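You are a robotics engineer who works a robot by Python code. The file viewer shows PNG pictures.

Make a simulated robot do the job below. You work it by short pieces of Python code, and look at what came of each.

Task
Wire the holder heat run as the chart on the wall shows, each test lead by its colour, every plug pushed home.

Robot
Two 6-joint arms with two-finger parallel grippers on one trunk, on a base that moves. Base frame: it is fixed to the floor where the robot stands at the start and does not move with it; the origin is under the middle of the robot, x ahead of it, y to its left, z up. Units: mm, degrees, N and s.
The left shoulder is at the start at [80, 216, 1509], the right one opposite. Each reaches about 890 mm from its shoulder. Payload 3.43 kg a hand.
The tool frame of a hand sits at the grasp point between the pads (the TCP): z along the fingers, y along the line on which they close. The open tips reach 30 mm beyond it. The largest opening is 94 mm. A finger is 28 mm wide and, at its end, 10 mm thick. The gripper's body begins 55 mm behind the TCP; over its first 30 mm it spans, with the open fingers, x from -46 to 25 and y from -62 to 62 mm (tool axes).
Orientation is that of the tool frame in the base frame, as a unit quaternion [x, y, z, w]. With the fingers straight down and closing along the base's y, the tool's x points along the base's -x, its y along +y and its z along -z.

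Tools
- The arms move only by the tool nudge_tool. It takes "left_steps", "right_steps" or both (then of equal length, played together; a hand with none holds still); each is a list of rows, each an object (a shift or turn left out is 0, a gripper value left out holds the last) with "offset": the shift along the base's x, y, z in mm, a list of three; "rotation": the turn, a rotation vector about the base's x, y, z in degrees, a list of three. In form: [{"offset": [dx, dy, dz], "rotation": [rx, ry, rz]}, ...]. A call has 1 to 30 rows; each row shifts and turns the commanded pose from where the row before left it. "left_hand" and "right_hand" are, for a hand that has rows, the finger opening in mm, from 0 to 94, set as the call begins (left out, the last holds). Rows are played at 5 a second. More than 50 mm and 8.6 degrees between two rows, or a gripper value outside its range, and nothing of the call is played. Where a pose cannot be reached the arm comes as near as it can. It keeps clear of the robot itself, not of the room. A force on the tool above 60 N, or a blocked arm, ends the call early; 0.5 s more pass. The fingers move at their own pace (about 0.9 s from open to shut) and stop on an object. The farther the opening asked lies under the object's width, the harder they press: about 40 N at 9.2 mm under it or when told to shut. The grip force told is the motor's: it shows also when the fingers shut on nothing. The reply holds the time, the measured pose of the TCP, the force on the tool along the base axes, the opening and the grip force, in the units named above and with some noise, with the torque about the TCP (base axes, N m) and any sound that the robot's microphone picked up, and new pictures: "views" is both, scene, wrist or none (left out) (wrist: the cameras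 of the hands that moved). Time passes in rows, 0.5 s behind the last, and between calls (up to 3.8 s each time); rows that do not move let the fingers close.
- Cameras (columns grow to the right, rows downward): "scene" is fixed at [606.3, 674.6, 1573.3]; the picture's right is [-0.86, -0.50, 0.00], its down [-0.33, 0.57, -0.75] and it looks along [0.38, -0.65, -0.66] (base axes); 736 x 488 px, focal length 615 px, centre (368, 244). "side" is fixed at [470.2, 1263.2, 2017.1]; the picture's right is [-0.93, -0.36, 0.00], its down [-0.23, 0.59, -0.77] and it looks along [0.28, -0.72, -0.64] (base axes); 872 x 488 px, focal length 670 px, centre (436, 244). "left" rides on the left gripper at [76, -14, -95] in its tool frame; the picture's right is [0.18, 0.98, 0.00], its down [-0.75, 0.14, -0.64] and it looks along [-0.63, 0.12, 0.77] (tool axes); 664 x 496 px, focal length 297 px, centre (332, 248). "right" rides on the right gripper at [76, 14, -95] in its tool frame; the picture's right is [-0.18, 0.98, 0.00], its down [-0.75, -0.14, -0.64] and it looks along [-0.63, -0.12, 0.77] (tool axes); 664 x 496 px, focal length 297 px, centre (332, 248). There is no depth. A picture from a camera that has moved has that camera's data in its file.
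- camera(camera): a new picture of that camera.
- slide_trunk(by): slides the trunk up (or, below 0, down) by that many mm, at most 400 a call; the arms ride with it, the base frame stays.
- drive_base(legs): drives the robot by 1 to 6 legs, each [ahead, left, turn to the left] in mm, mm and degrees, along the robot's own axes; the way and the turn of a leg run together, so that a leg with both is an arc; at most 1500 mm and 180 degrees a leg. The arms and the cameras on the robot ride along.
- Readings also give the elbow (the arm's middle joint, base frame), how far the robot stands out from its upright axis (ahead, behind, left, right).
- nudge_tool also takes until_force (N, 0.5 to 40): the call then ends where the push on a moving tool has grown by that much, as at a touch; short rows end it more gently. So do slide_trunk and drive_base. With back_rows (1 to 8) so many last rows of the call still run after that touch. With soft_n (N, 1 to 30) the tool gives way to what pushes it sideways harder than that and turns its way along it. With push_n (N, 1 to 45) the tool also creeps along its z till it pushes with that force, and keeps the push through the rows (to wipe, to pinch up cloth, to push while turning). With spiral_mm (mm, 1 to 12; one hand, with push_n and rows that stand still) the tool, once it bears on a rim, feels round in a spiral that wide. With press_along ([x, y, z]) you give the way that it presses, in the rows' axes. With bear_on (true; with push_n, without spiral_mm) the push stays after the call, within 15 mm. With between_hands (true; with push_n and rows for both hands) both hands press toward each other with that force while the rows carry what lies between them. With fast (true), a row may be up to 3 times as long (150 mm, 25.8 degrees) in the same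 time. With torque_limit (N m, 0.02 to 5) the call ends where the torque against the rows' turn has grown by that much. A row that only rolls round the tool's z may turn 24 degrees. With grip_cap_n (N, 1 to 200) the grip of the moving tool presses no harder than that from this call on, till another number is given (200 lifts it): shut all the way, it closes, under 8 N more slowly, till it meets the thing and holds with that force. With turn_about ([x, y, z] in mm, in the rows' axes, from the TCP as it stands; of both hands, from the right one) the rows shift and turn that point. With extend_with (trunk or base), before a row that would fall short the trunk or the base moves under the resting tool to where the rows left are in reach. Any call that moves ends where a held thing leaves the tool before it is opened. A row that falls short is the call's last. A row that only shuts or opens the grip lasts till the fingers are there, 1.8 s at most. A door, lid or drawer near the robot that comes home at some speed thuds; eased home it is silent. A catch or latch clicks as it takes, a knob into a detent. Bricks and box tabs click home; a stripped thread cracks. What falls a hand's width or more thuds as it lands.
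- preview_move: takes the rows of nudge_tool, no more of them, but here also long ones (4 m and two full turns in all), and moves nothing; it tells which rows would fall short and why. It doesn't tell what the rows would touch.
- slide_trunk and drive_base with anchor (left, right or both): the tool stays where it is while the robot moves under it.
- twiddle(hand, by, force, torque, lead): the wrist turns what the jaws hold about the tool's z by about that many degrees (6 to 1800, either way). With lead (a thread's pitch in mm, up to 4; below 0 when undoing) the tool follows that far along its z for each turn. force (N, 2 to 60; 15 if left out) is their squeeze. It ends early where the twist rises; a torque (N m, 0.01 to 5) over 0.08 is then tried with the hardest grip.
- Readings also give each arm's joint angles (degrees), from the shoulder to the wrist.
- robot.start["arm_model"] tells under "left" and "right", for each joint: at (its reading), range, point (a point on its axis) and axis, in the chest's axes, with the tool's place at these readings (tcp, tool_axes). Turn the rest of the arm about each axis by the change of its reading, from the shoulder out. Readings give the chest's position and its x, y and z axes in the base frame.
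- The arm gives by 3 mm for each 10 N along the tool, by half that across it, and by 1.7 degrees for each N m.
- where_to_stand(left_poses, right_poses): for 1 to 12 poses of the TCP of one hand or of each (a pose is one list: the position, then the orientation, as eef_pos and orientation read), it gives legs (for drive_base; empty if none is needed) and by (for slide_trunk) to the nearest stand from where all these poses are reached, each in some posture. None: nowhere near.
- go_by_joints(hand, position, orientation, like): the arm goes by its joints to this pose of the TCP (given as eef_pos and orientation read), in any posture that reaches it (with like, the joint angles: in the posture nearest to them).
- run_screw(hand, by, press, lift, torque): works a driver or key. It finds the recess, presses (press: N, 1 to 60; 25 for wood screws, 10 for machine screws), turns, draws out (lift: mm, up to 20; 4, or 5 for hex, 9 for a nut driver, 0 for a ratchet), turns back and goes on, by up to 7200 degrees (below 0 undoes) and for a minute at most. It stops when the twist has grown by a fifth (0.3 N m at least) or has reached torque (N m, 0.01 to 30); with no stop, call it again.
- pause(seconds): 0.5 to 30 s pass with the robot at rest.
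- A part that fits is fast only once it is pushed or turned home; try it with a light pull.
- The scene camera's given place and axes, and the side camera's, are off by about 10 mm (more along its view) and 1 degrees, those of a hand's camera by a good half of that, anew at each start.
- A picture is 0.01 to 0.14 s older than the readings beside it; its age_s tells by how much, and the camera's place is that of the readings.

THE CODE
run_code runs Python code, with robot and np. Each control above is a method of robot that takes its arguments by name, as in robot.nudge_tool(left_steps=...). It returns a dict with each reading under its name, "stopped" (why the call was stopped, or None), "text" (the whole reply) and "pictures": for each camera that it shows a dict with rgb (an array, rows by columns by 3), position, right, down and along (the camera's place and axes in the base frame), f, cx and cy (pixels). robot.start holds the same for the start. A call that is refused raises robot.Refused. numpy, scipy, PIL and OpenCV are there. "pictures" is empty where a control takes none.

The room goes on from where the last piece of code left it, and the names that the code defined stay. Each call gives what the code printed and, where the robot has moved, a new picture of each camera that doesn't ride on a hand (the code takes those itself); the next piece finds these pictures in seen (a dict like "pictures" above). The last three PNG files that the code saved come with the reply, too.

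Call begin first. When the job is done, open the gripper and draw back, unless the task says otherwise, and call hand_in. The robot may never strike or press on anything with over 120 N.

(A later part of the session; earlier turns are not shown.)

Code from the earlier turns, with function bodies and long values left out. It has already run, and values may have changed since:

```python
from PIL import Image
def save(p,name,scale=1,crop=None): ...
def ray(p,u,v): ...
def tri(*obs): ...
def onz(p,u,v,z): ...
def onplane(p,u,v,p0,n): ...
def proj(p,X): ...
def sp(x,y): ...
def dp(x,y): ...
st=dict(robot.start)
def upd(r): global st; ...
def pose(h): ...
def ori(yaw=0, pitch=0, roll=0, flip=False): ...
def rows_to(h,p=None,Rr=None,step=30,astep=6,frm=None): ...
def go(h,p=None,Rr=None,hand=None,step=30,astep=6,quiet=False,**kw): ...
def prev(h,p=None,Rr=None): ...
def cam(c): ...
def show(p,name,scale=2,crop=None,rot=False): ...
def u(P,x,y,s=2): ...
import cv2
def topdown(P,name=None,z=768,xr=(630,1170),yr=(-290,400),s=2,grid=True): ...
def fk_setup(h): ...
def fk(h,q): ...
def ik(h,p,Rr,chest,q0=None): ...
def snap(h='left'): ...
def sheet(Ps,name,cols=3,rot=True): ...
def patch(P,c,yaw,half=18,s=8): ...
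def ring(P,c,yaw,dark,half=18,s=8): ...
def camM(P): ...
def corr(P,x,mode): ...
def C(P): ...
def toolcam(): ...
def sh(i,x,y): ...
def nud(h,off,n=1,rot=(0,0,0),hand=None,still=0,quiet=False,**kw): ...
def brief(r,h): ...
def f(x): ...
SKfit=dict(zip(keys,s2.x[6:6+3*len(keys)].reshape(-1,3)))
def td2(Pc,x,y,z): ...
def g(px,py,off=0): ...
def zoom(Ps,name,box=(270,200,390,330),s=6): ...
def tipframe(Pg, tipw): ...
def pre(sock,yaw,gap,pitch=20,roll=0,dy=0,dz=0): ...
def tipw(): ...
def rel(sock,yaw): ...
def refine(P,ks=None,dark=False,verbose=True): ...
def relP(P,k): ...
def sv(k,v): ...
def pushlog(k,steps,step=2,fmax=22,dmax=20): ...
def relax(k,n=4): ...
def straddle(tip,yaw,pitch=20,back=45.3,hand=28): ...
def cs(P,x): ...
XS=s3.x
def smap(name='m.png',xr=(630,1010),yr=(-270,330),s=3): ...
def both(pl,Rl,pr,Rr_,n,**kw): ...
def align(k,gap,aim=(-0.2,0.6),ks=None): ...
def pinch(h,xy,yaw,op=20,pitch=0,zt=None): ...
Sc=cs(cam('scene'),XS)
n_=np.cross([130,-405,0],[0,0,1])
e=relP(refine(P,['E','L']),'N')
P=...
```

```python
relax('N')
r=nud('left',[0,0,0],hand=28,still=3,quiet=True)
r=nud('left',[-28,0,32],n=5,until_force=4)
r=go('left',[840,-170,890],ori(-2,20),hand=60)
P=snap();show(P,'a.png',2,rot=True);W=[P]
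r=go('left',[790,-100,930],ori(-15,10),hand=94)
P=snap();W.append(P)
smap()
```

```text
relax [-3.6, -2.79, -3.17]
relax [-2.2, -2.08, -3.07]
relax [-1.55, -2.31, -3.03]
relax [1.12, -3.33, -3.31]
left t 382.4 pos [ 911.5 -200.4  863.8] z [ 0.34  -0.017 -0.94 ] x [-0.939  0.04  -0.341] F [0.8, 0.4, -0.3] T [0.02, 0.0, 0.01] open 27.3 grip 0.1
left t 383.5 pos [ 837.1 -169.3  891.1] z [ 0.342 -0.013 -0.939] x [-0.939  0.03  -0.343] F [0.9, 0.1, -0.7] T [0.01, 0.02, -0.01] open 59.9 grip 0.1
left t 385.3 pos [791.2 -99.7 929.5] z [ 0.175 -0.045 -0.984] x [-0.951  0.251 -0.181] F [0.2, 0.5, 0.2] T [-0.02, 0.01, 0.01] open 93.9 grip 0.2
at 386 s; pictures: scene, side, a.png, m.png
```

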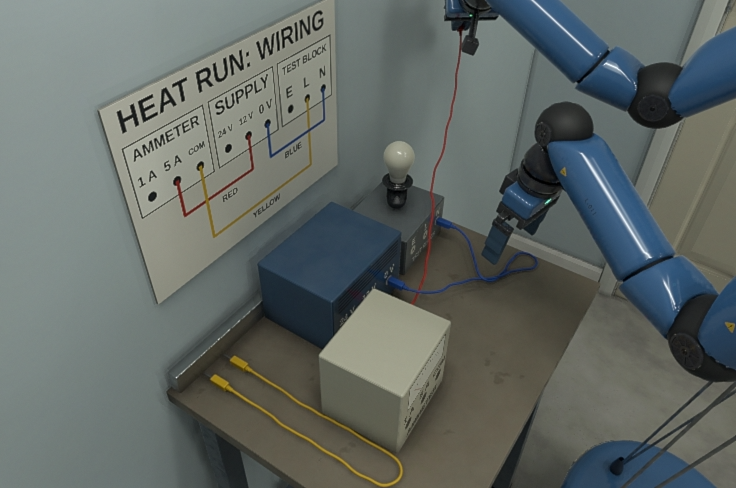

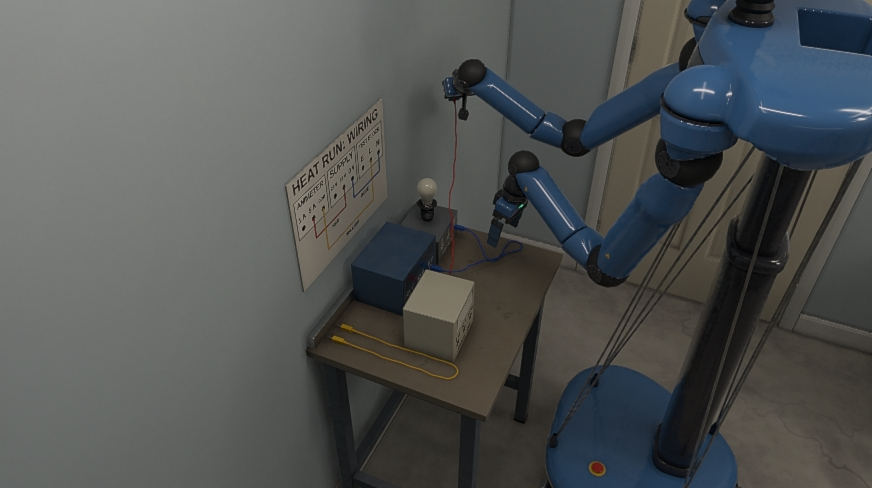

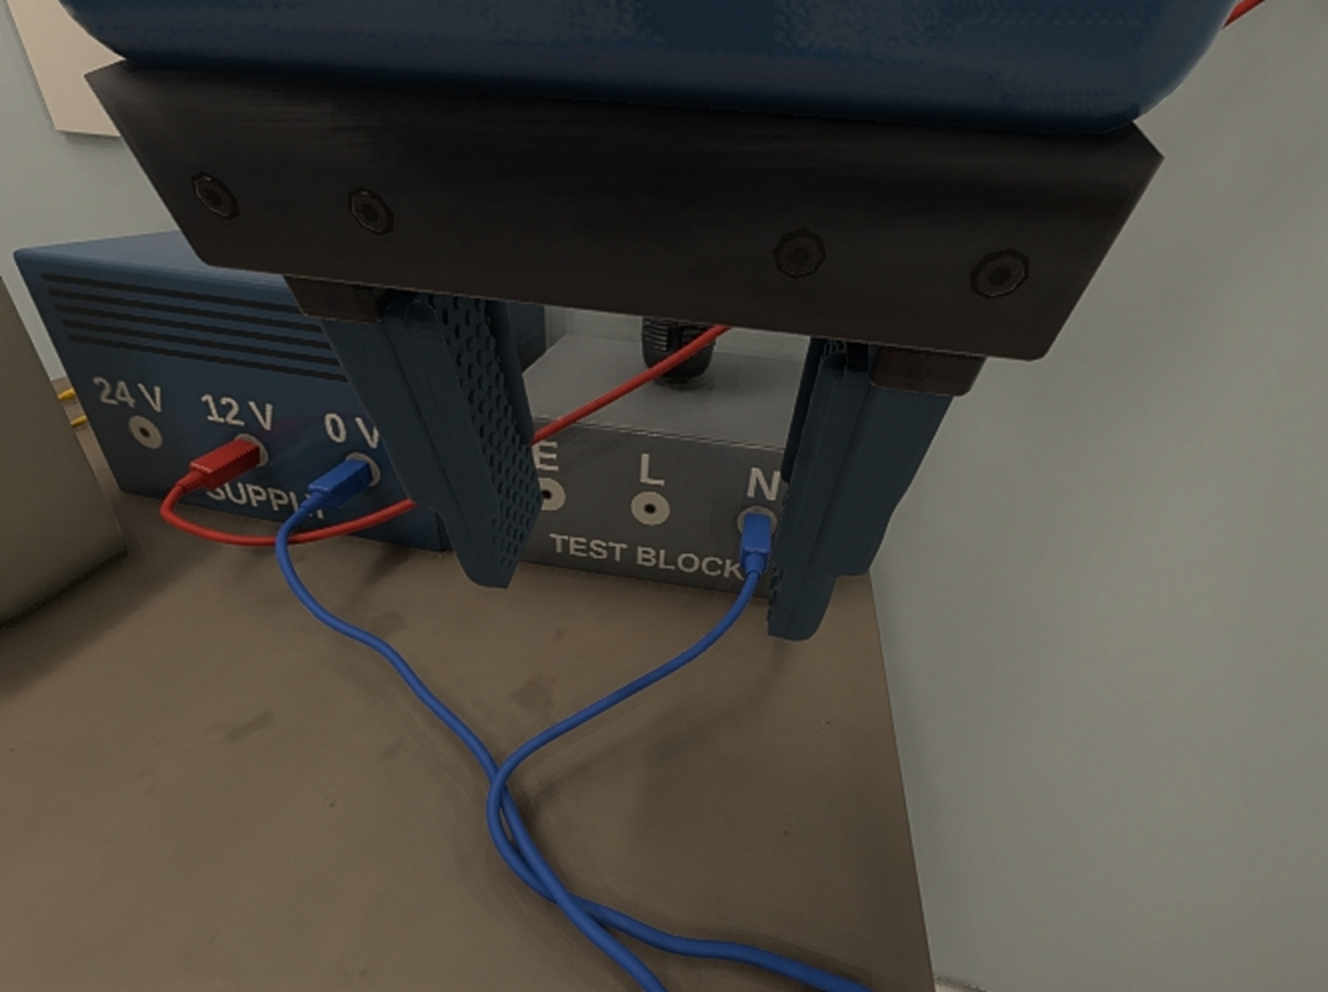

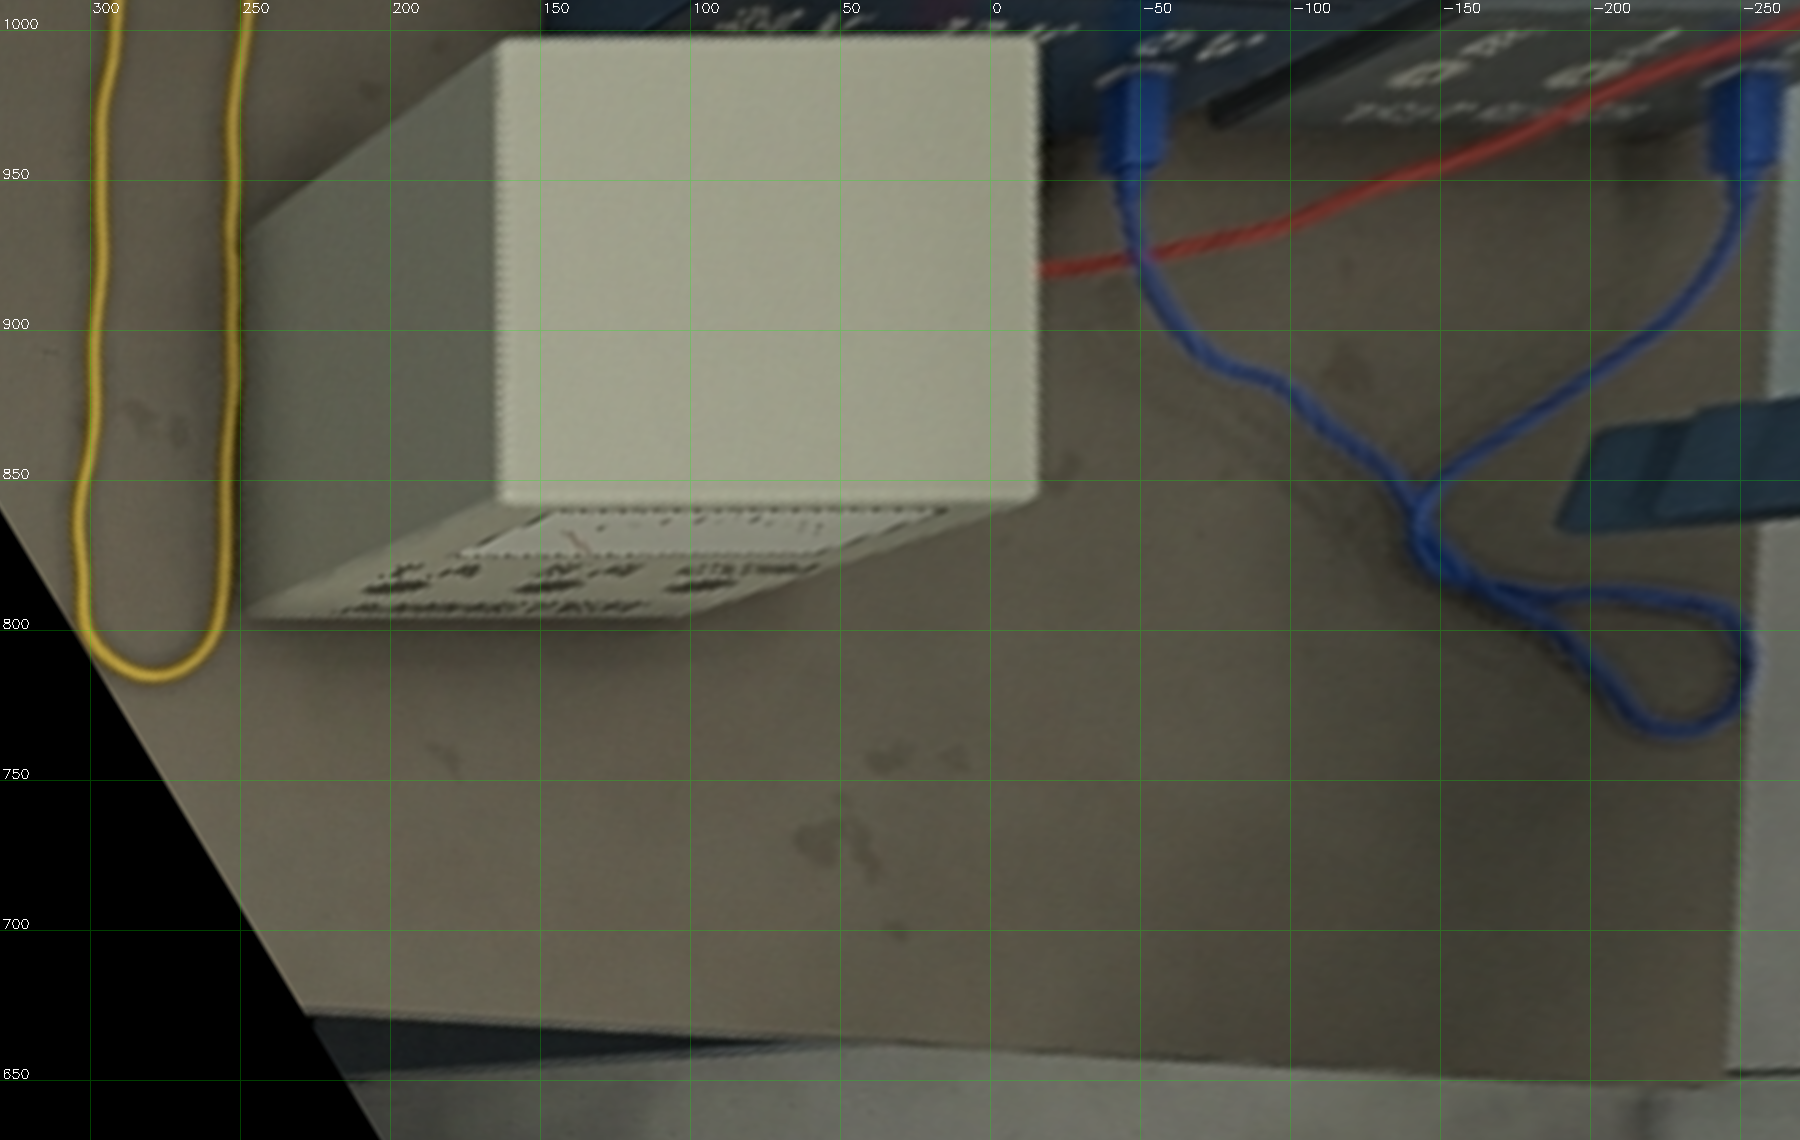

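```python
r=go('left',[760,40,975],ori(-30,20),hand=44,quiet=True)
prev('left',[885,300,960],ori(-105,30))
r=go('left',[800,220,975],ori(-70,25))
r=go('left',[893,305,945],ori(-105,30))
prev('left',[893,298,812],ori(-105,30))
```

```text
left hand would fall short: row 4, 5, 6, 7 (row 4: joint 5 at its end (1 is at the shoulder); short by 10.0 mm and 3.0 degrees; the last pose is in reach with the trunk moved by 50.0 mm; with extend_with the robot looks for a place from which the rows are in reach)
left t 389.2 pos [790.6 179.2 973.4] z [ 0.199 -0.358 -0.912] x [-0.432  0.804 -0.409] F [0.4, 0.1, -0.7] T [0.03, -0.02, -0.02] open 44.5 grip 0.1
   > left hand out of reach, approached as far as the arm can: row 6 (row 6: joint 5 at its end (1 is at the shoulder); short by 14.0 mm and 3.0 degrees)
left t 389.8 pos [796.9 187.9 970.7] z [ 0.189 -0.372 -0.909] x [-0.395  0.819 -0.417] F [0.2, 0.0, 0.4] T [-0.01, 0.02, 0.02] open 44.5 grip 0.0
   > left hand out of reach, approached as far as the arm can: row 1 (row 1: joint 5 at its end (1 is at the shoulder); short by 10.0 mm and 3.0 degrees)
left hand would fall short: row 4 (row 4: the arm is stretched; short by 5.0 mm and 1.0 degrees; the last pose is in reach with the trunk moved by -50.0 mm; with extend_with the robot looks for a place from which the rows are in reach)
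at 390 s; pictures: scene, side
```

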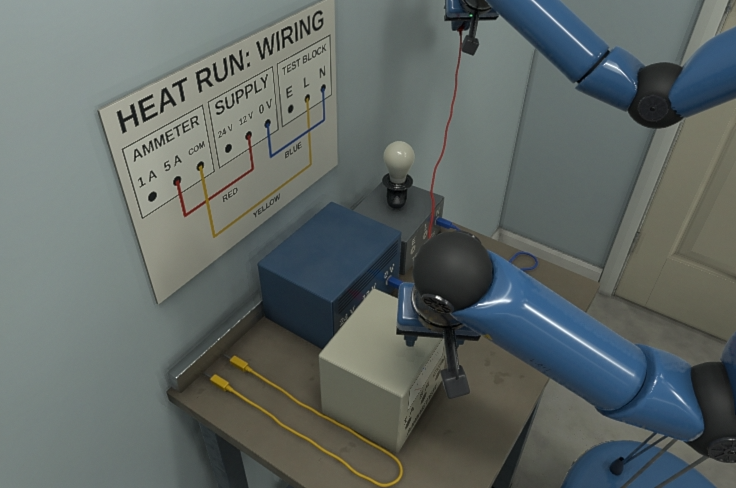

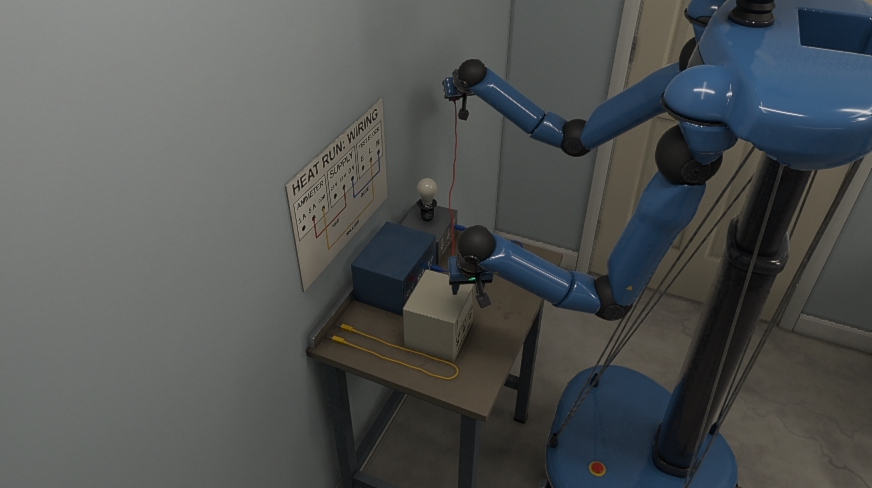

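```python
r=go('left',[800,200,965],ori(-40,25),quiet=True)
r=go('left',[860,310,950],ori(-45,25))
r=go('left',[875,318,900],ori(-70,28))
print(st['right_joint angles'])
r=upd(robot.slide_trunk(by=-35,anchor='right')); brief(r,'left');brief(r,'right')
r=go('left',[893,300,850],ori(-105,30),step=12,until_force=5)
r=go('left',[892,293,812],ori(-105,30),step=8,until_force=5)
P=snap();show(P,'a.png',1.5,rot=True)
```

```text
left t 393.0 pos [860.4 309.4 950.2] z [ 0.298 -0.297 -0.907] x [-0.641  0.642 -0.42 ] F [0.5, 0.1, -0.6] T [0.0, 0.0, 0.01] open 44.5 grip 0.0
left t 394.5 pos [875.3 319.3 900.6] z [ 0.161 -0.445 -0.881] x [-0.297  0.829 -0.474] F [0.0, 0.4, 0.1] T [-0.01, 0.0, 0.06] open 44.5 grip 0.1
[0.6, 39.0, 0.0, 80.9, -38.4, -86.4, 44.6]
left t 395.8 pos [874.2 319.6 865.9] z [ 0.161 -0.445 -0.881] x [-0.297  0.829 -0.474] F [1.0, 0.7, 0.5] T [-0.04, 0.01, 0.01] open 44.5 grip 0.0
right t 395.8 pos [1047.7 -421.4 1112.9] z [ 0.435 -0.626 -0.647] x [-0.375  0.527 -0.763] F [-0.1, 0.3, -0.1] T [-0.01, 0.01, 0.0] open 10.5 grip 40.1
left t 397.5 pos [893.6 299.3 848.9] z [-0.132 -0.487 -0.864] x [ 0.22   0.835 -0.504] F [-0.4, -0.2, -0.1] T [0.0, -0.01, -0.01] open 44.5 grip 0.0
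left t 399.4 pos [892.3 292.7 812. ] z [-0.125 -0.481 -0.868] x [ 0.224  0.838 -0.497] F [0.4, -0.3, -0.3] T [0.0, 0.01, 0.0] open 44.5 grip 0.0
at 400 s; pictures: scene, side, a.png
```

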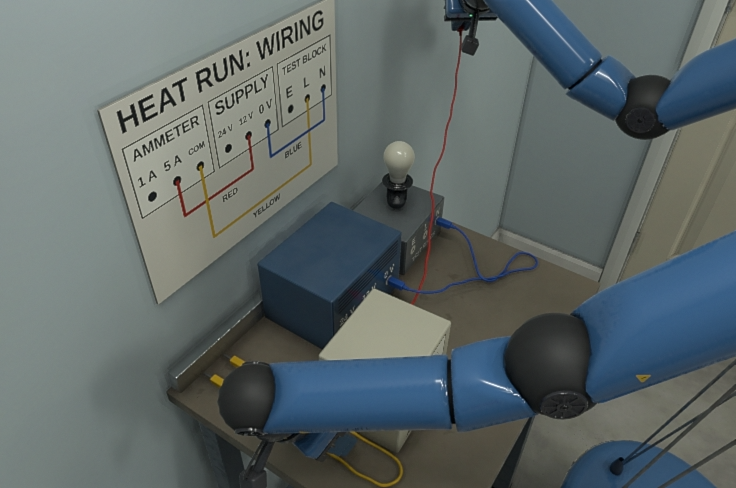

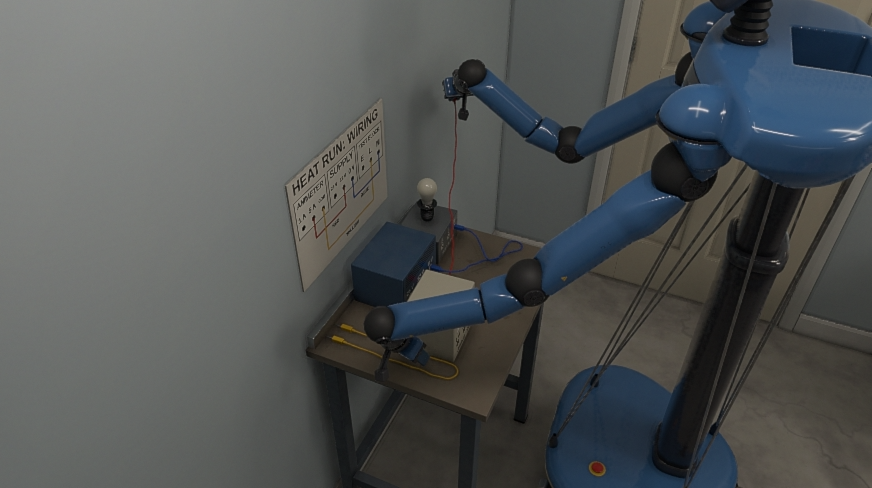

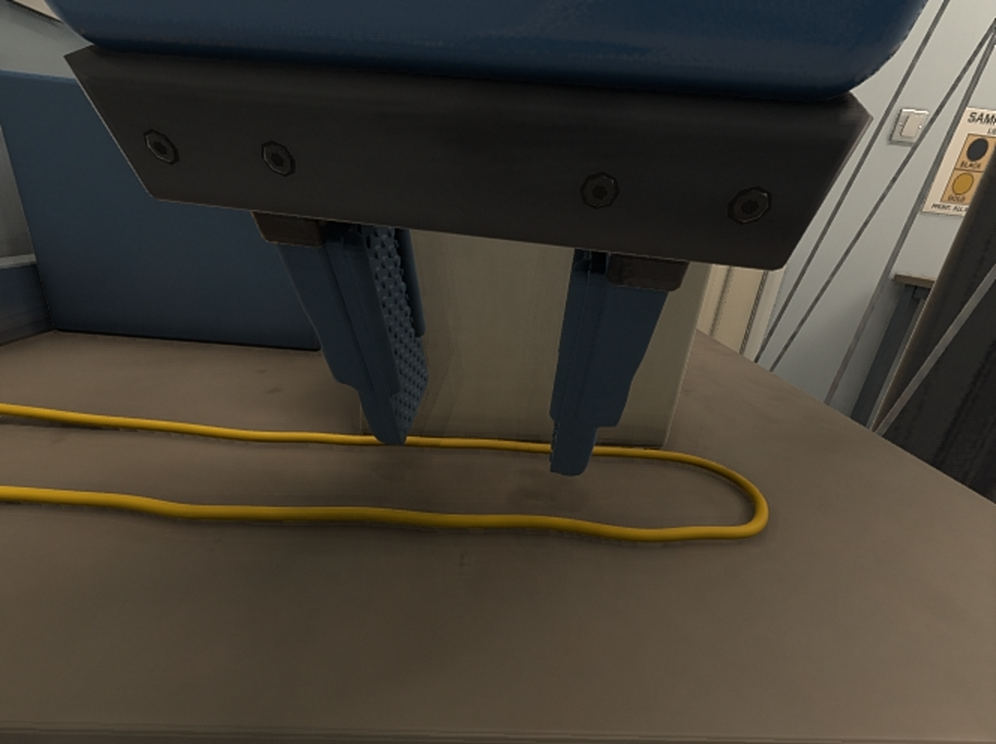

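```python
f_=np.array([np.cos(np.radians(-105)),np.sin(np.radians(-105)),0])
r=nud('left',f_*75,n=25,until_force=25)
def amtop(name='m.png'):
    S=cs(cam('scene'),XS);im=topdown(S,None,z=900.5,xr=(700,1000),yr=(-120,300),s=3,grid=False)
    g=im.astype(int);m=((g[...,0]>135)&(g[...,1]>135)&(abs(g[...,0]-g[...,1])<15)&(g[...,0]-g[...,2]>10)).astype('u1')
    m=cv2.morphologyEx(m,cv2.MORPH_OPEN,np.ones((7,7),'u1'))
    c=max(cv2.findContours(m,cv2.RETR_EXTERNAL,cv2.CHAIN_APPROX_NONE)[0],key=cv2.contourArea)
    rect=cv2.minAreaRect(c);box=cv2.boxPoints(rect)
    print('centre',round(1000-rect[0][1]/3,1),round(300-rect[0][0]/3,1),'size',np.array(rect[1]).round(0)/3,'ang',round(rect[2],1))
    im=topdown(S,None,z=900.5,xr=(700,1000),yr=(-120,300),s=3);cv2.polylines(im,[box.astype('i4')],True,(255,0,255),1)
    if name: Image.fromarray(im).save(name)
amtop()
```

```text
left t 403.0 pos [886.1 267.4 814.6] z [-0.108 -0.471 -0.876] x [ 0.213  0.849 -0.483] F [0.0, -0.4, 0.2] T [-0.01, 0.02, 0.02] open 44.5 grip 0.1
   > stopped in row 12 (left hand): the force on the tool changed by as much as was asked; the commanded pose now lies on the row's line, as far along as the tool got
centre 864.4 161.5 size [145.33333333 129.        ] ang 2.2
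at 403 s; pictures: scene, side, m.png
```

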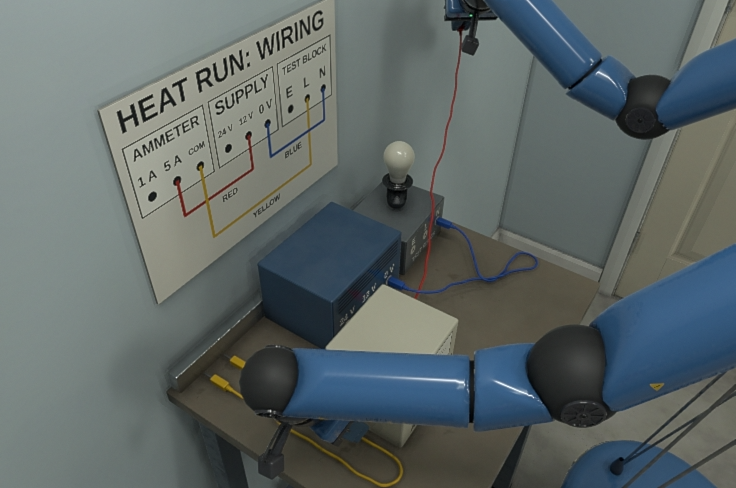

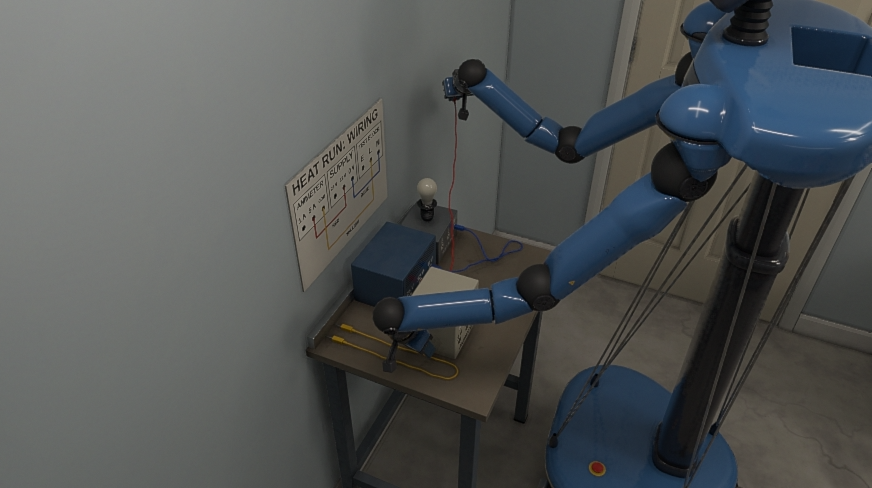

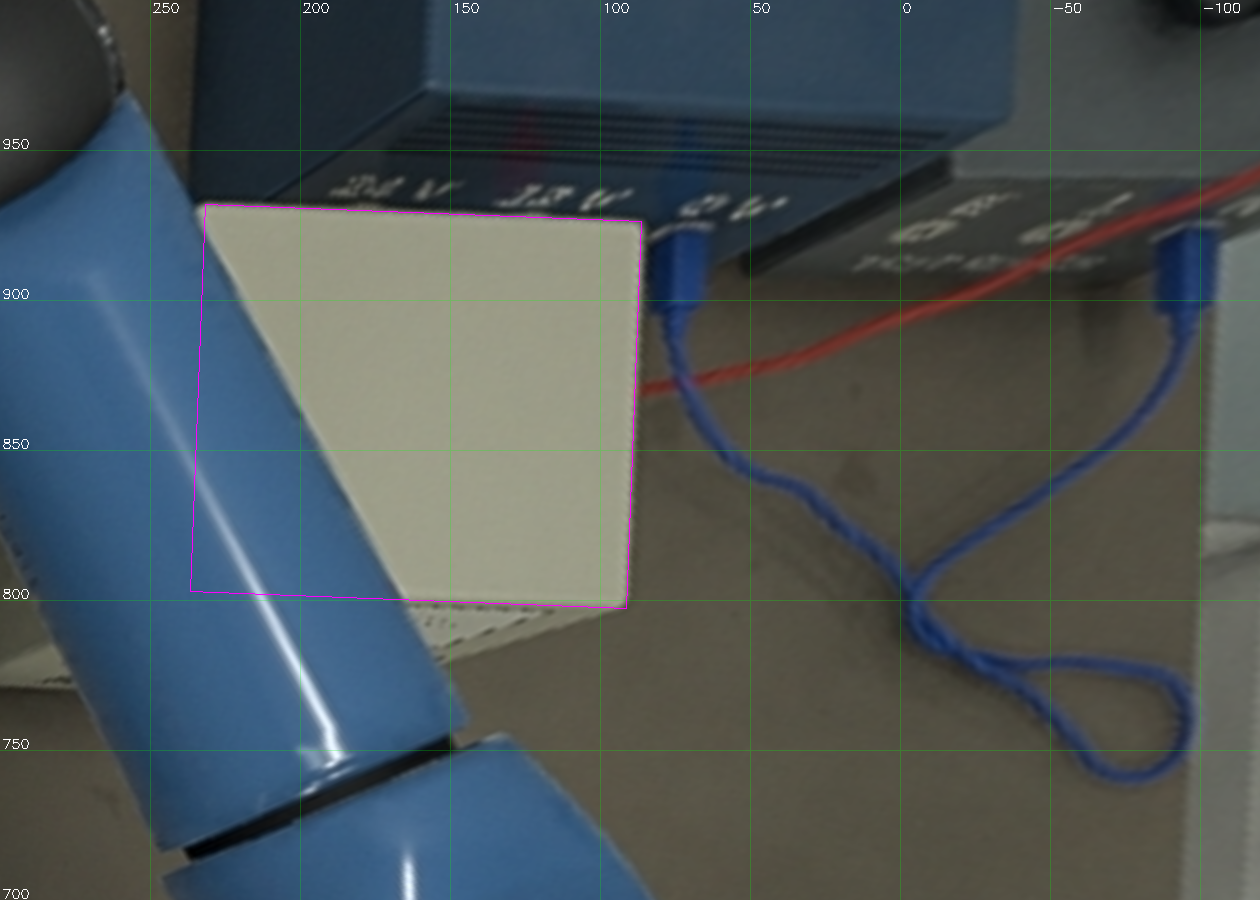

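```python
P=snap();show(P,'a.png',1.5,rot=True)
for i in range(8):
    r=nud('left',f_*3,n=2,still=2,quiet=True)
    print(st['left_eef_pos'],r['left_mean force'],r['left_wrist_torque'],[l for l in r['text'].split('\n') if 'heard' in l or 'stopped' in l])
    if np.linalg.norm(r['left_mean force'])>25: break
amtop()
```

```text
[886.5, 268.2, 816.0] [1.89, 3.28, -0.79] [0.15, 0.0, 0.15] []
[888.1, 266.9, 815.4] [2.82, 8.67, -1.4] [0.2, 0.01, 0.28] []
[885.9, 265.8, 816.1] [3.65, 10.78, -0.29] [0.24, -0.04, 0.4] []
[886.1, 263.1, 816.6] [3.37, 10.14, 0.02] [0.17, -0.08, 0.35] []
[885.3, 261.8, 816.3] [4.69, 10.83, 0.69] [0.15, -0.06, 0.43] []
[884.0, 256.3, 817.4] [4.36, 10.7, 0.44] [0.21, -0.11, 0.42] []
[884.2, 255.0, 817.2] [3.73, 11.97, 1.64] [0.2, -0.16, 0.41] []
[883.2, 251.5, 817.7] [3.91, 11.78, 2.86] [0.14, -0.14, 0.34] []
centre 860.1 148.8 size [146.33333333 129.        ] ang 5.1
at 411 s; pictures: scene, side, a.png, m.png
```

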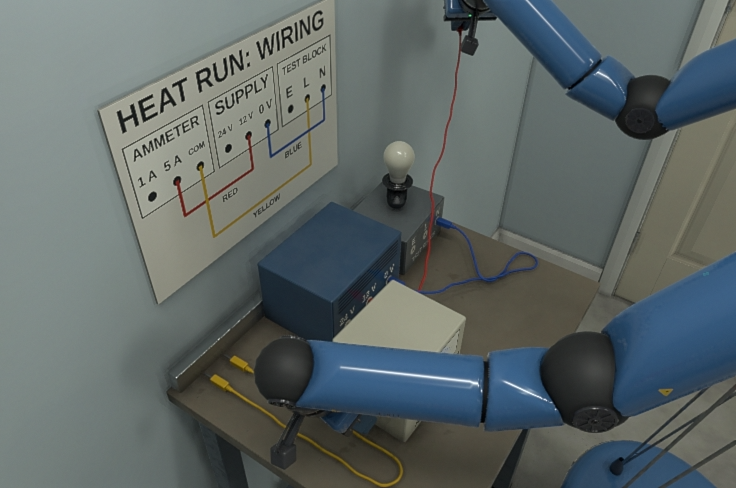

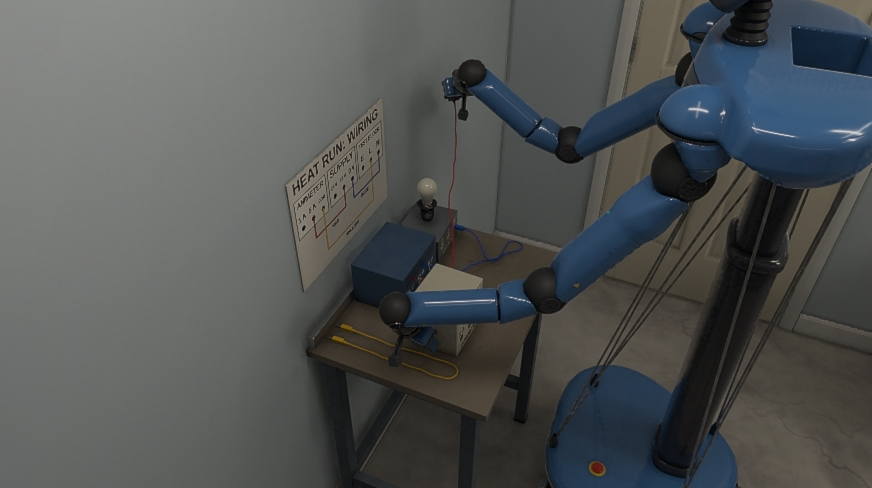

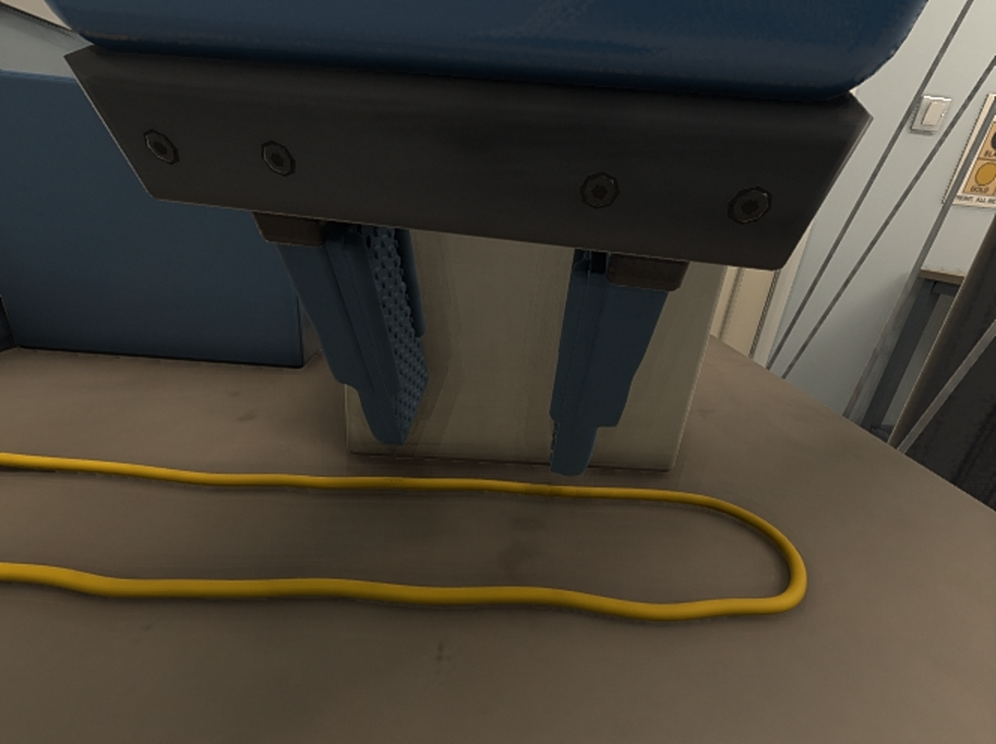

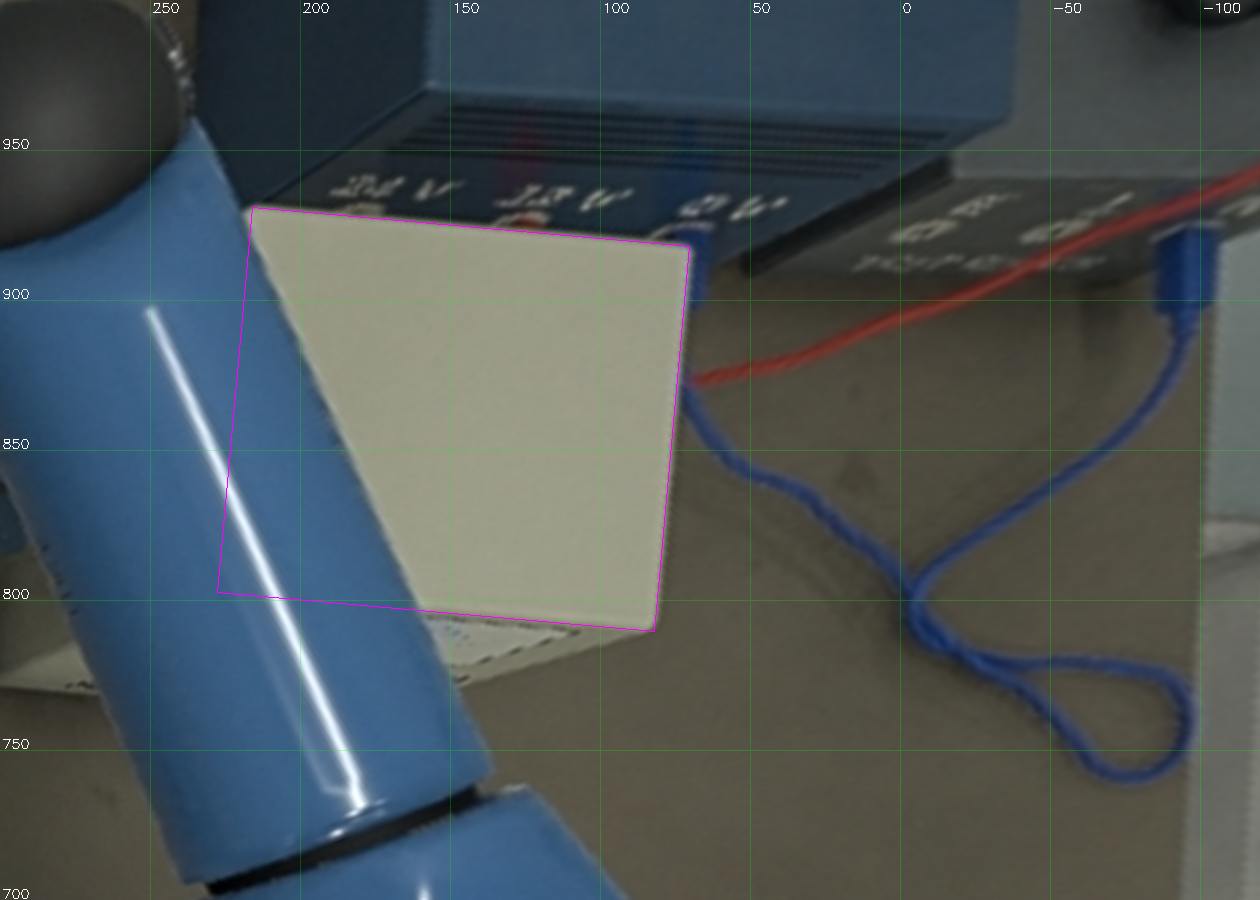

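```python
def pushsteps(ang,n,step=4,rot=0):
    d=np.array([np.cos(np.radians(ang)),np.sin(np.radians(ang)),0])
    for i in range(n):
        r=nud('left',d*step+[0,0,-.15],n=2,still=2,quiet=True,rot=(0,0,rot))
        print(st['left_eef_pos'],r['left_mean force'],r['left_wrist_torque'][2],r['right_mean force'],[l for l in r['text'].split('\n') if 'heard' in l or 'stopped' in l or 'reach' in l])
        if np.linalg.norm(r['left_mean force'])>20 or np.linalg.norm(r['right_mean force'])>2.5: break
pushsteps(-115,8)
amtop()
```

```text
[878.9, 245.9, 816.0] [2.15, 10.69, 0.12] 0.24 [-0.26, 0.13, -0.51] []
[878.9, 243.6, 815.0] [1.55, 10.28, 0.14] 0.24 [0.24, 0.3, -0.1] []
[877.4, 240.7, 814.8] [1.61, 10.6, 0.68] 0.23 [0.43, -0.14, -0.42] []
[874.9, 236.3, 816.5] [1.66, 10.37, 0.21] 0.24 [-0.01, 0.25, -0.42] []
[874.2, 233.6, 815.6] [1.79, 10.48, 0.3] 0.22 [0.22, 0.49, -0.54] []
[871.7, 229.8, 815.7] [2.08, 10.81, 0.04] 0.29 [0.18, 0.34, -0.29] []
[870.5, 224.5, 814.9] [2.38, 10.63, 0.1] 0.25 [0.02, 0.23, -0.76] []
[868.8, 221.5, 815.3] [2.48, 11.27, 0.21] 0.26 [0.06, -0.22, -0.4] []
centre 855.4 121.5 size [148. 129.] ang 12.2
at 418 s; pictures: scene, side, m.png
```

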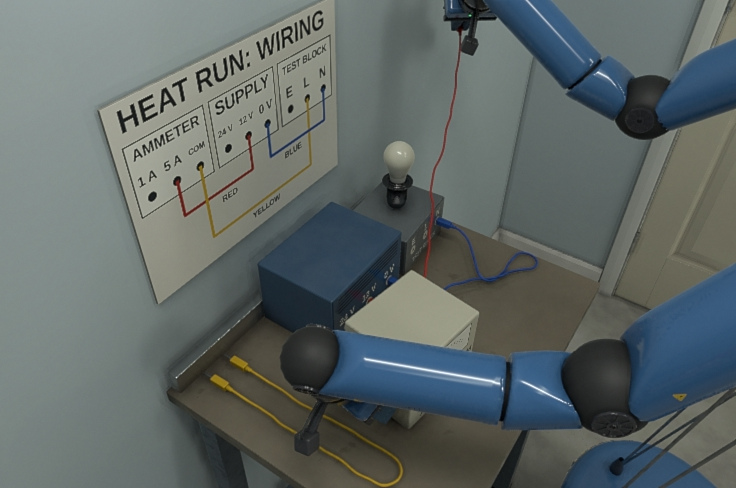

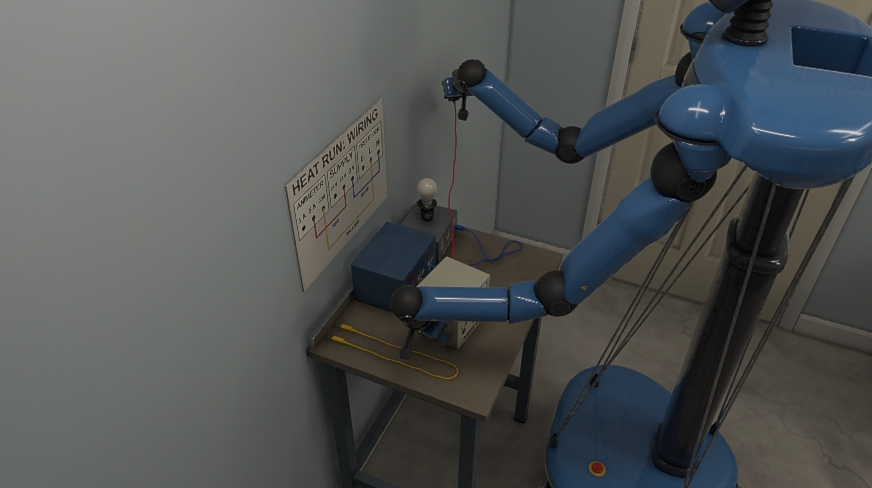

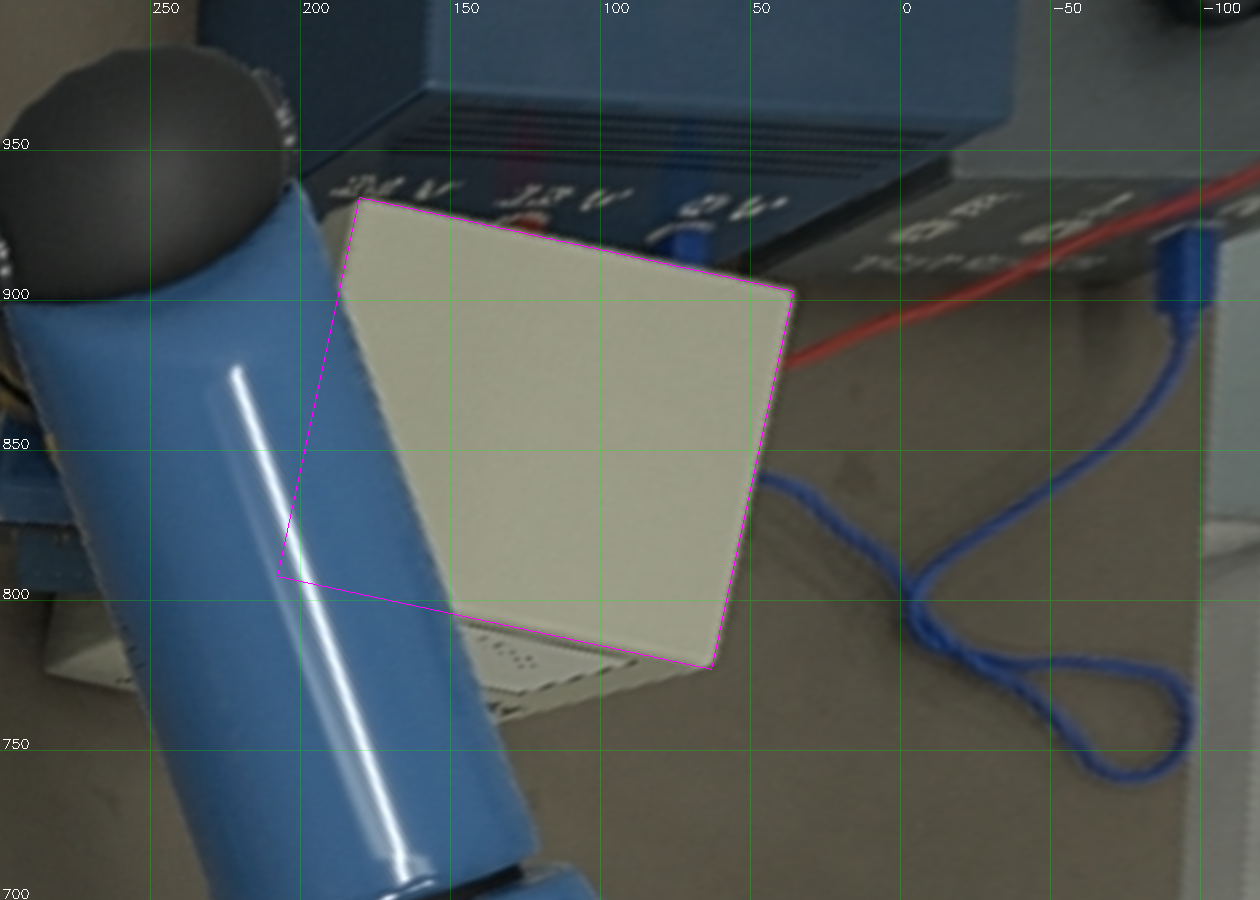

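```python
pushsteps(-107,10,step=6)
amtop()
```

```text
[867.6, 215.1, 814.3] [2.4, 10.95, 0.01] 0.22 [-0.31, 0.2, -0.33] []
[866.5, 210.4, 814.3] [2.6, 11.31, 0.46] 0.19 [-0.28, 0.34, -0.54] []
[862.6, 204.8, 813.3] [2.6, 11.25, 0.81] 0.13 [0.26, 0.47, -0.49] []
[862.5, 199.4, 813.3] [2.85, 12.66, 0.4] 0.2 [-0.96, 0.16, -0.42] []
[859.9, 193.7, 813.5] [3.18, 11.99, 1.19] 0.18 [0.1, 0.2, -0.41] []
[858.4, 189.4, 813.1] [2.73, 12.07, -0.14] 0.16 [-0.44, -0.26, -0.07] []
[857.2, 182.4, 812.7] [2.67, 12.76, 1.23] 0.19 [-0.38, 0.05, -0.22] []
[855.3, 176.1, 812.9] [2.78, 12.05, 0.49] 0.16 [-0.16, -0.33, -0.84] []
[852.0, 169.9, 812.3] [3.29, 12.78, 0.44] 0.3 [-0.28, 0.68, -0.37] []
[851.1, 165.2, 813.1] [2.9, 12.04, 0.1] 0.22 [-0.22, 0.49, -0.41] []
centre 841.5 63.8 size [148. 129.] ang 13.4
at 427 s; pictures: scene, side, m.png
```

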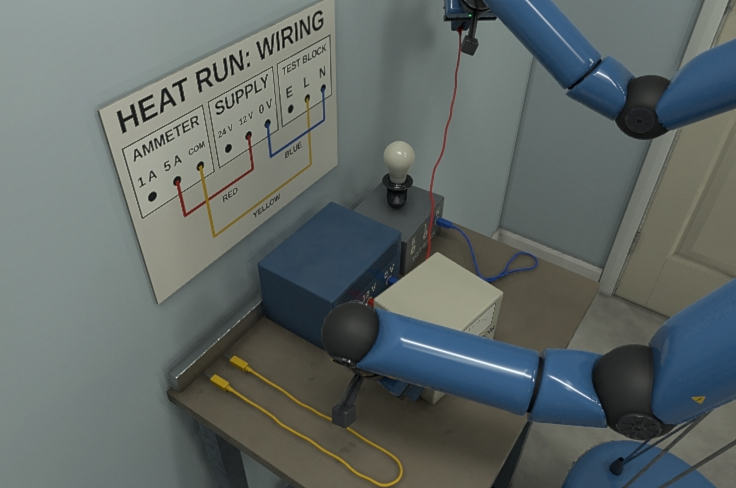

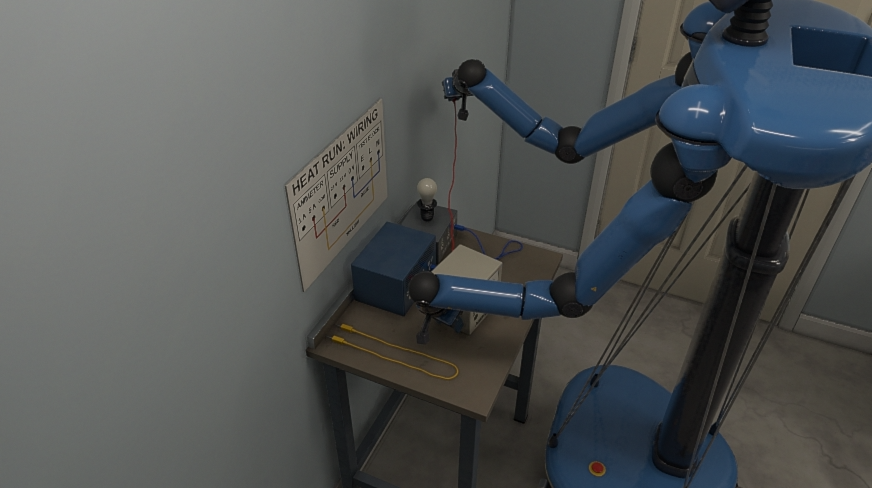

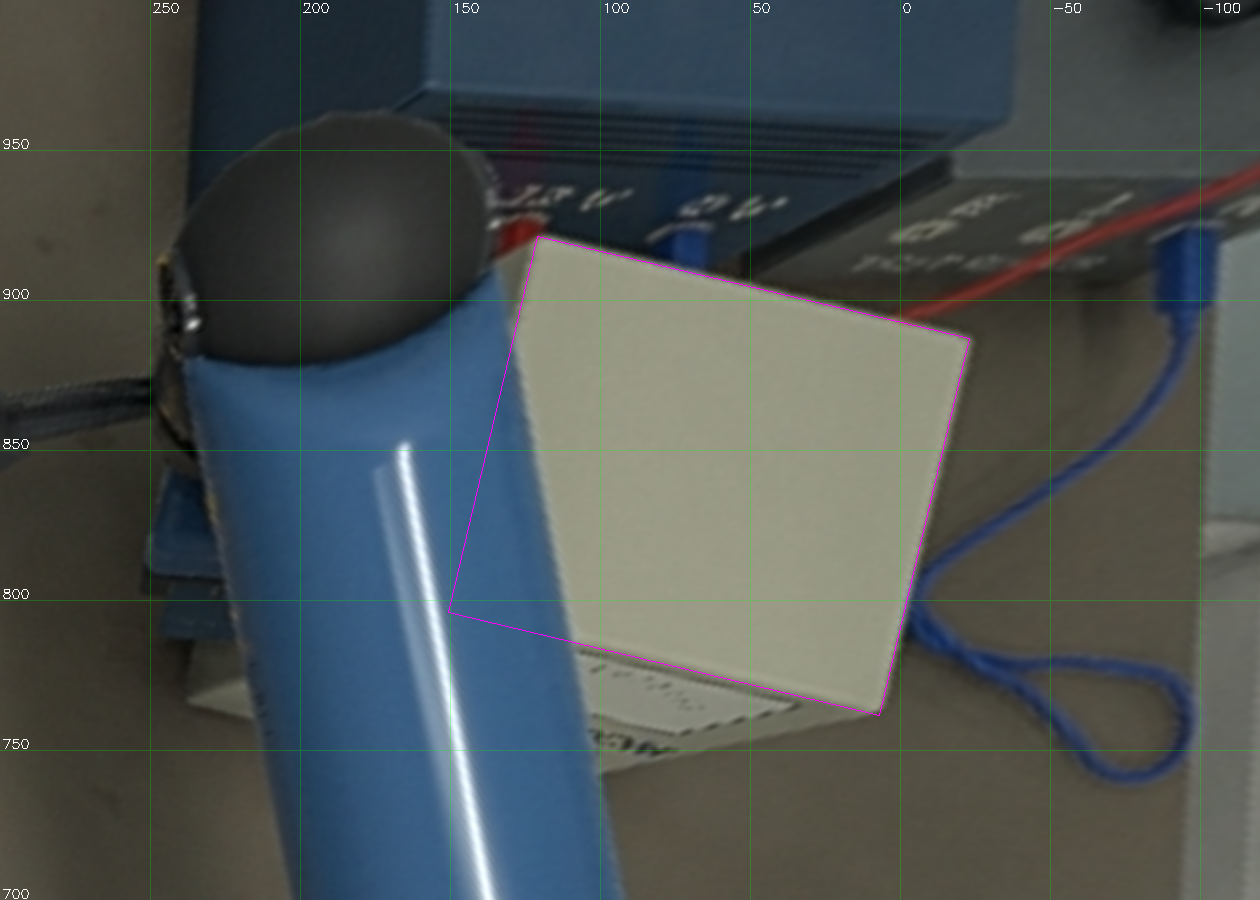

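```python
pushsteps(-108,3,step=5)
pushsteps(-112,6,step=4,rot=1.8)
amtop()
```

```text
[849.2, 159.4, 812.9] [2.72, 11.45, 0.3] 0.17 [0.08, 0.56, -0.43] []
[847.8, 154.3, 812.3] [2.95, 11.84, -0.08] 0.15 [-0.33, 0.51, -0.07] []
[846.8, 150.8, 812.3] [2.91, 12.44, 0.85] 0.18 [-0.14, 0.35, -0.3] []
[843.0, 145.5, 811.4] [2.88, 11.04, 1.05] -0.04 [-0.15, -0.12, -0.25] []
[842.8, 141.6, 811.1] [1.72, 10.32, 0.62] -0.2 [-0.05, 0.04, -0.51] []
[842.3, 136.5, 811.4] [1.8, 10.49, 0.26] -0.23 [-0.37, 0.06, -0.41] []
[839.2, 134.6, 810.8] [1.33, 10.15, 0.3] -0.24 [-0.19, 0.31, -0.26] []
[838.7, 129.0, 811.1] [1.26, 10.69, 0.35] -0.28 [-0.13, 0.57, -0.85] []
[837.1, 126.3, 811.0] [1.35, 10.84, 0.15] -0.27 [-0.05, 0.14, -0.32] []
centre 834.0 24.9 size [147.         128.33333333] ang 5.2
at 436 s; pictures: scene, side, m.png
```

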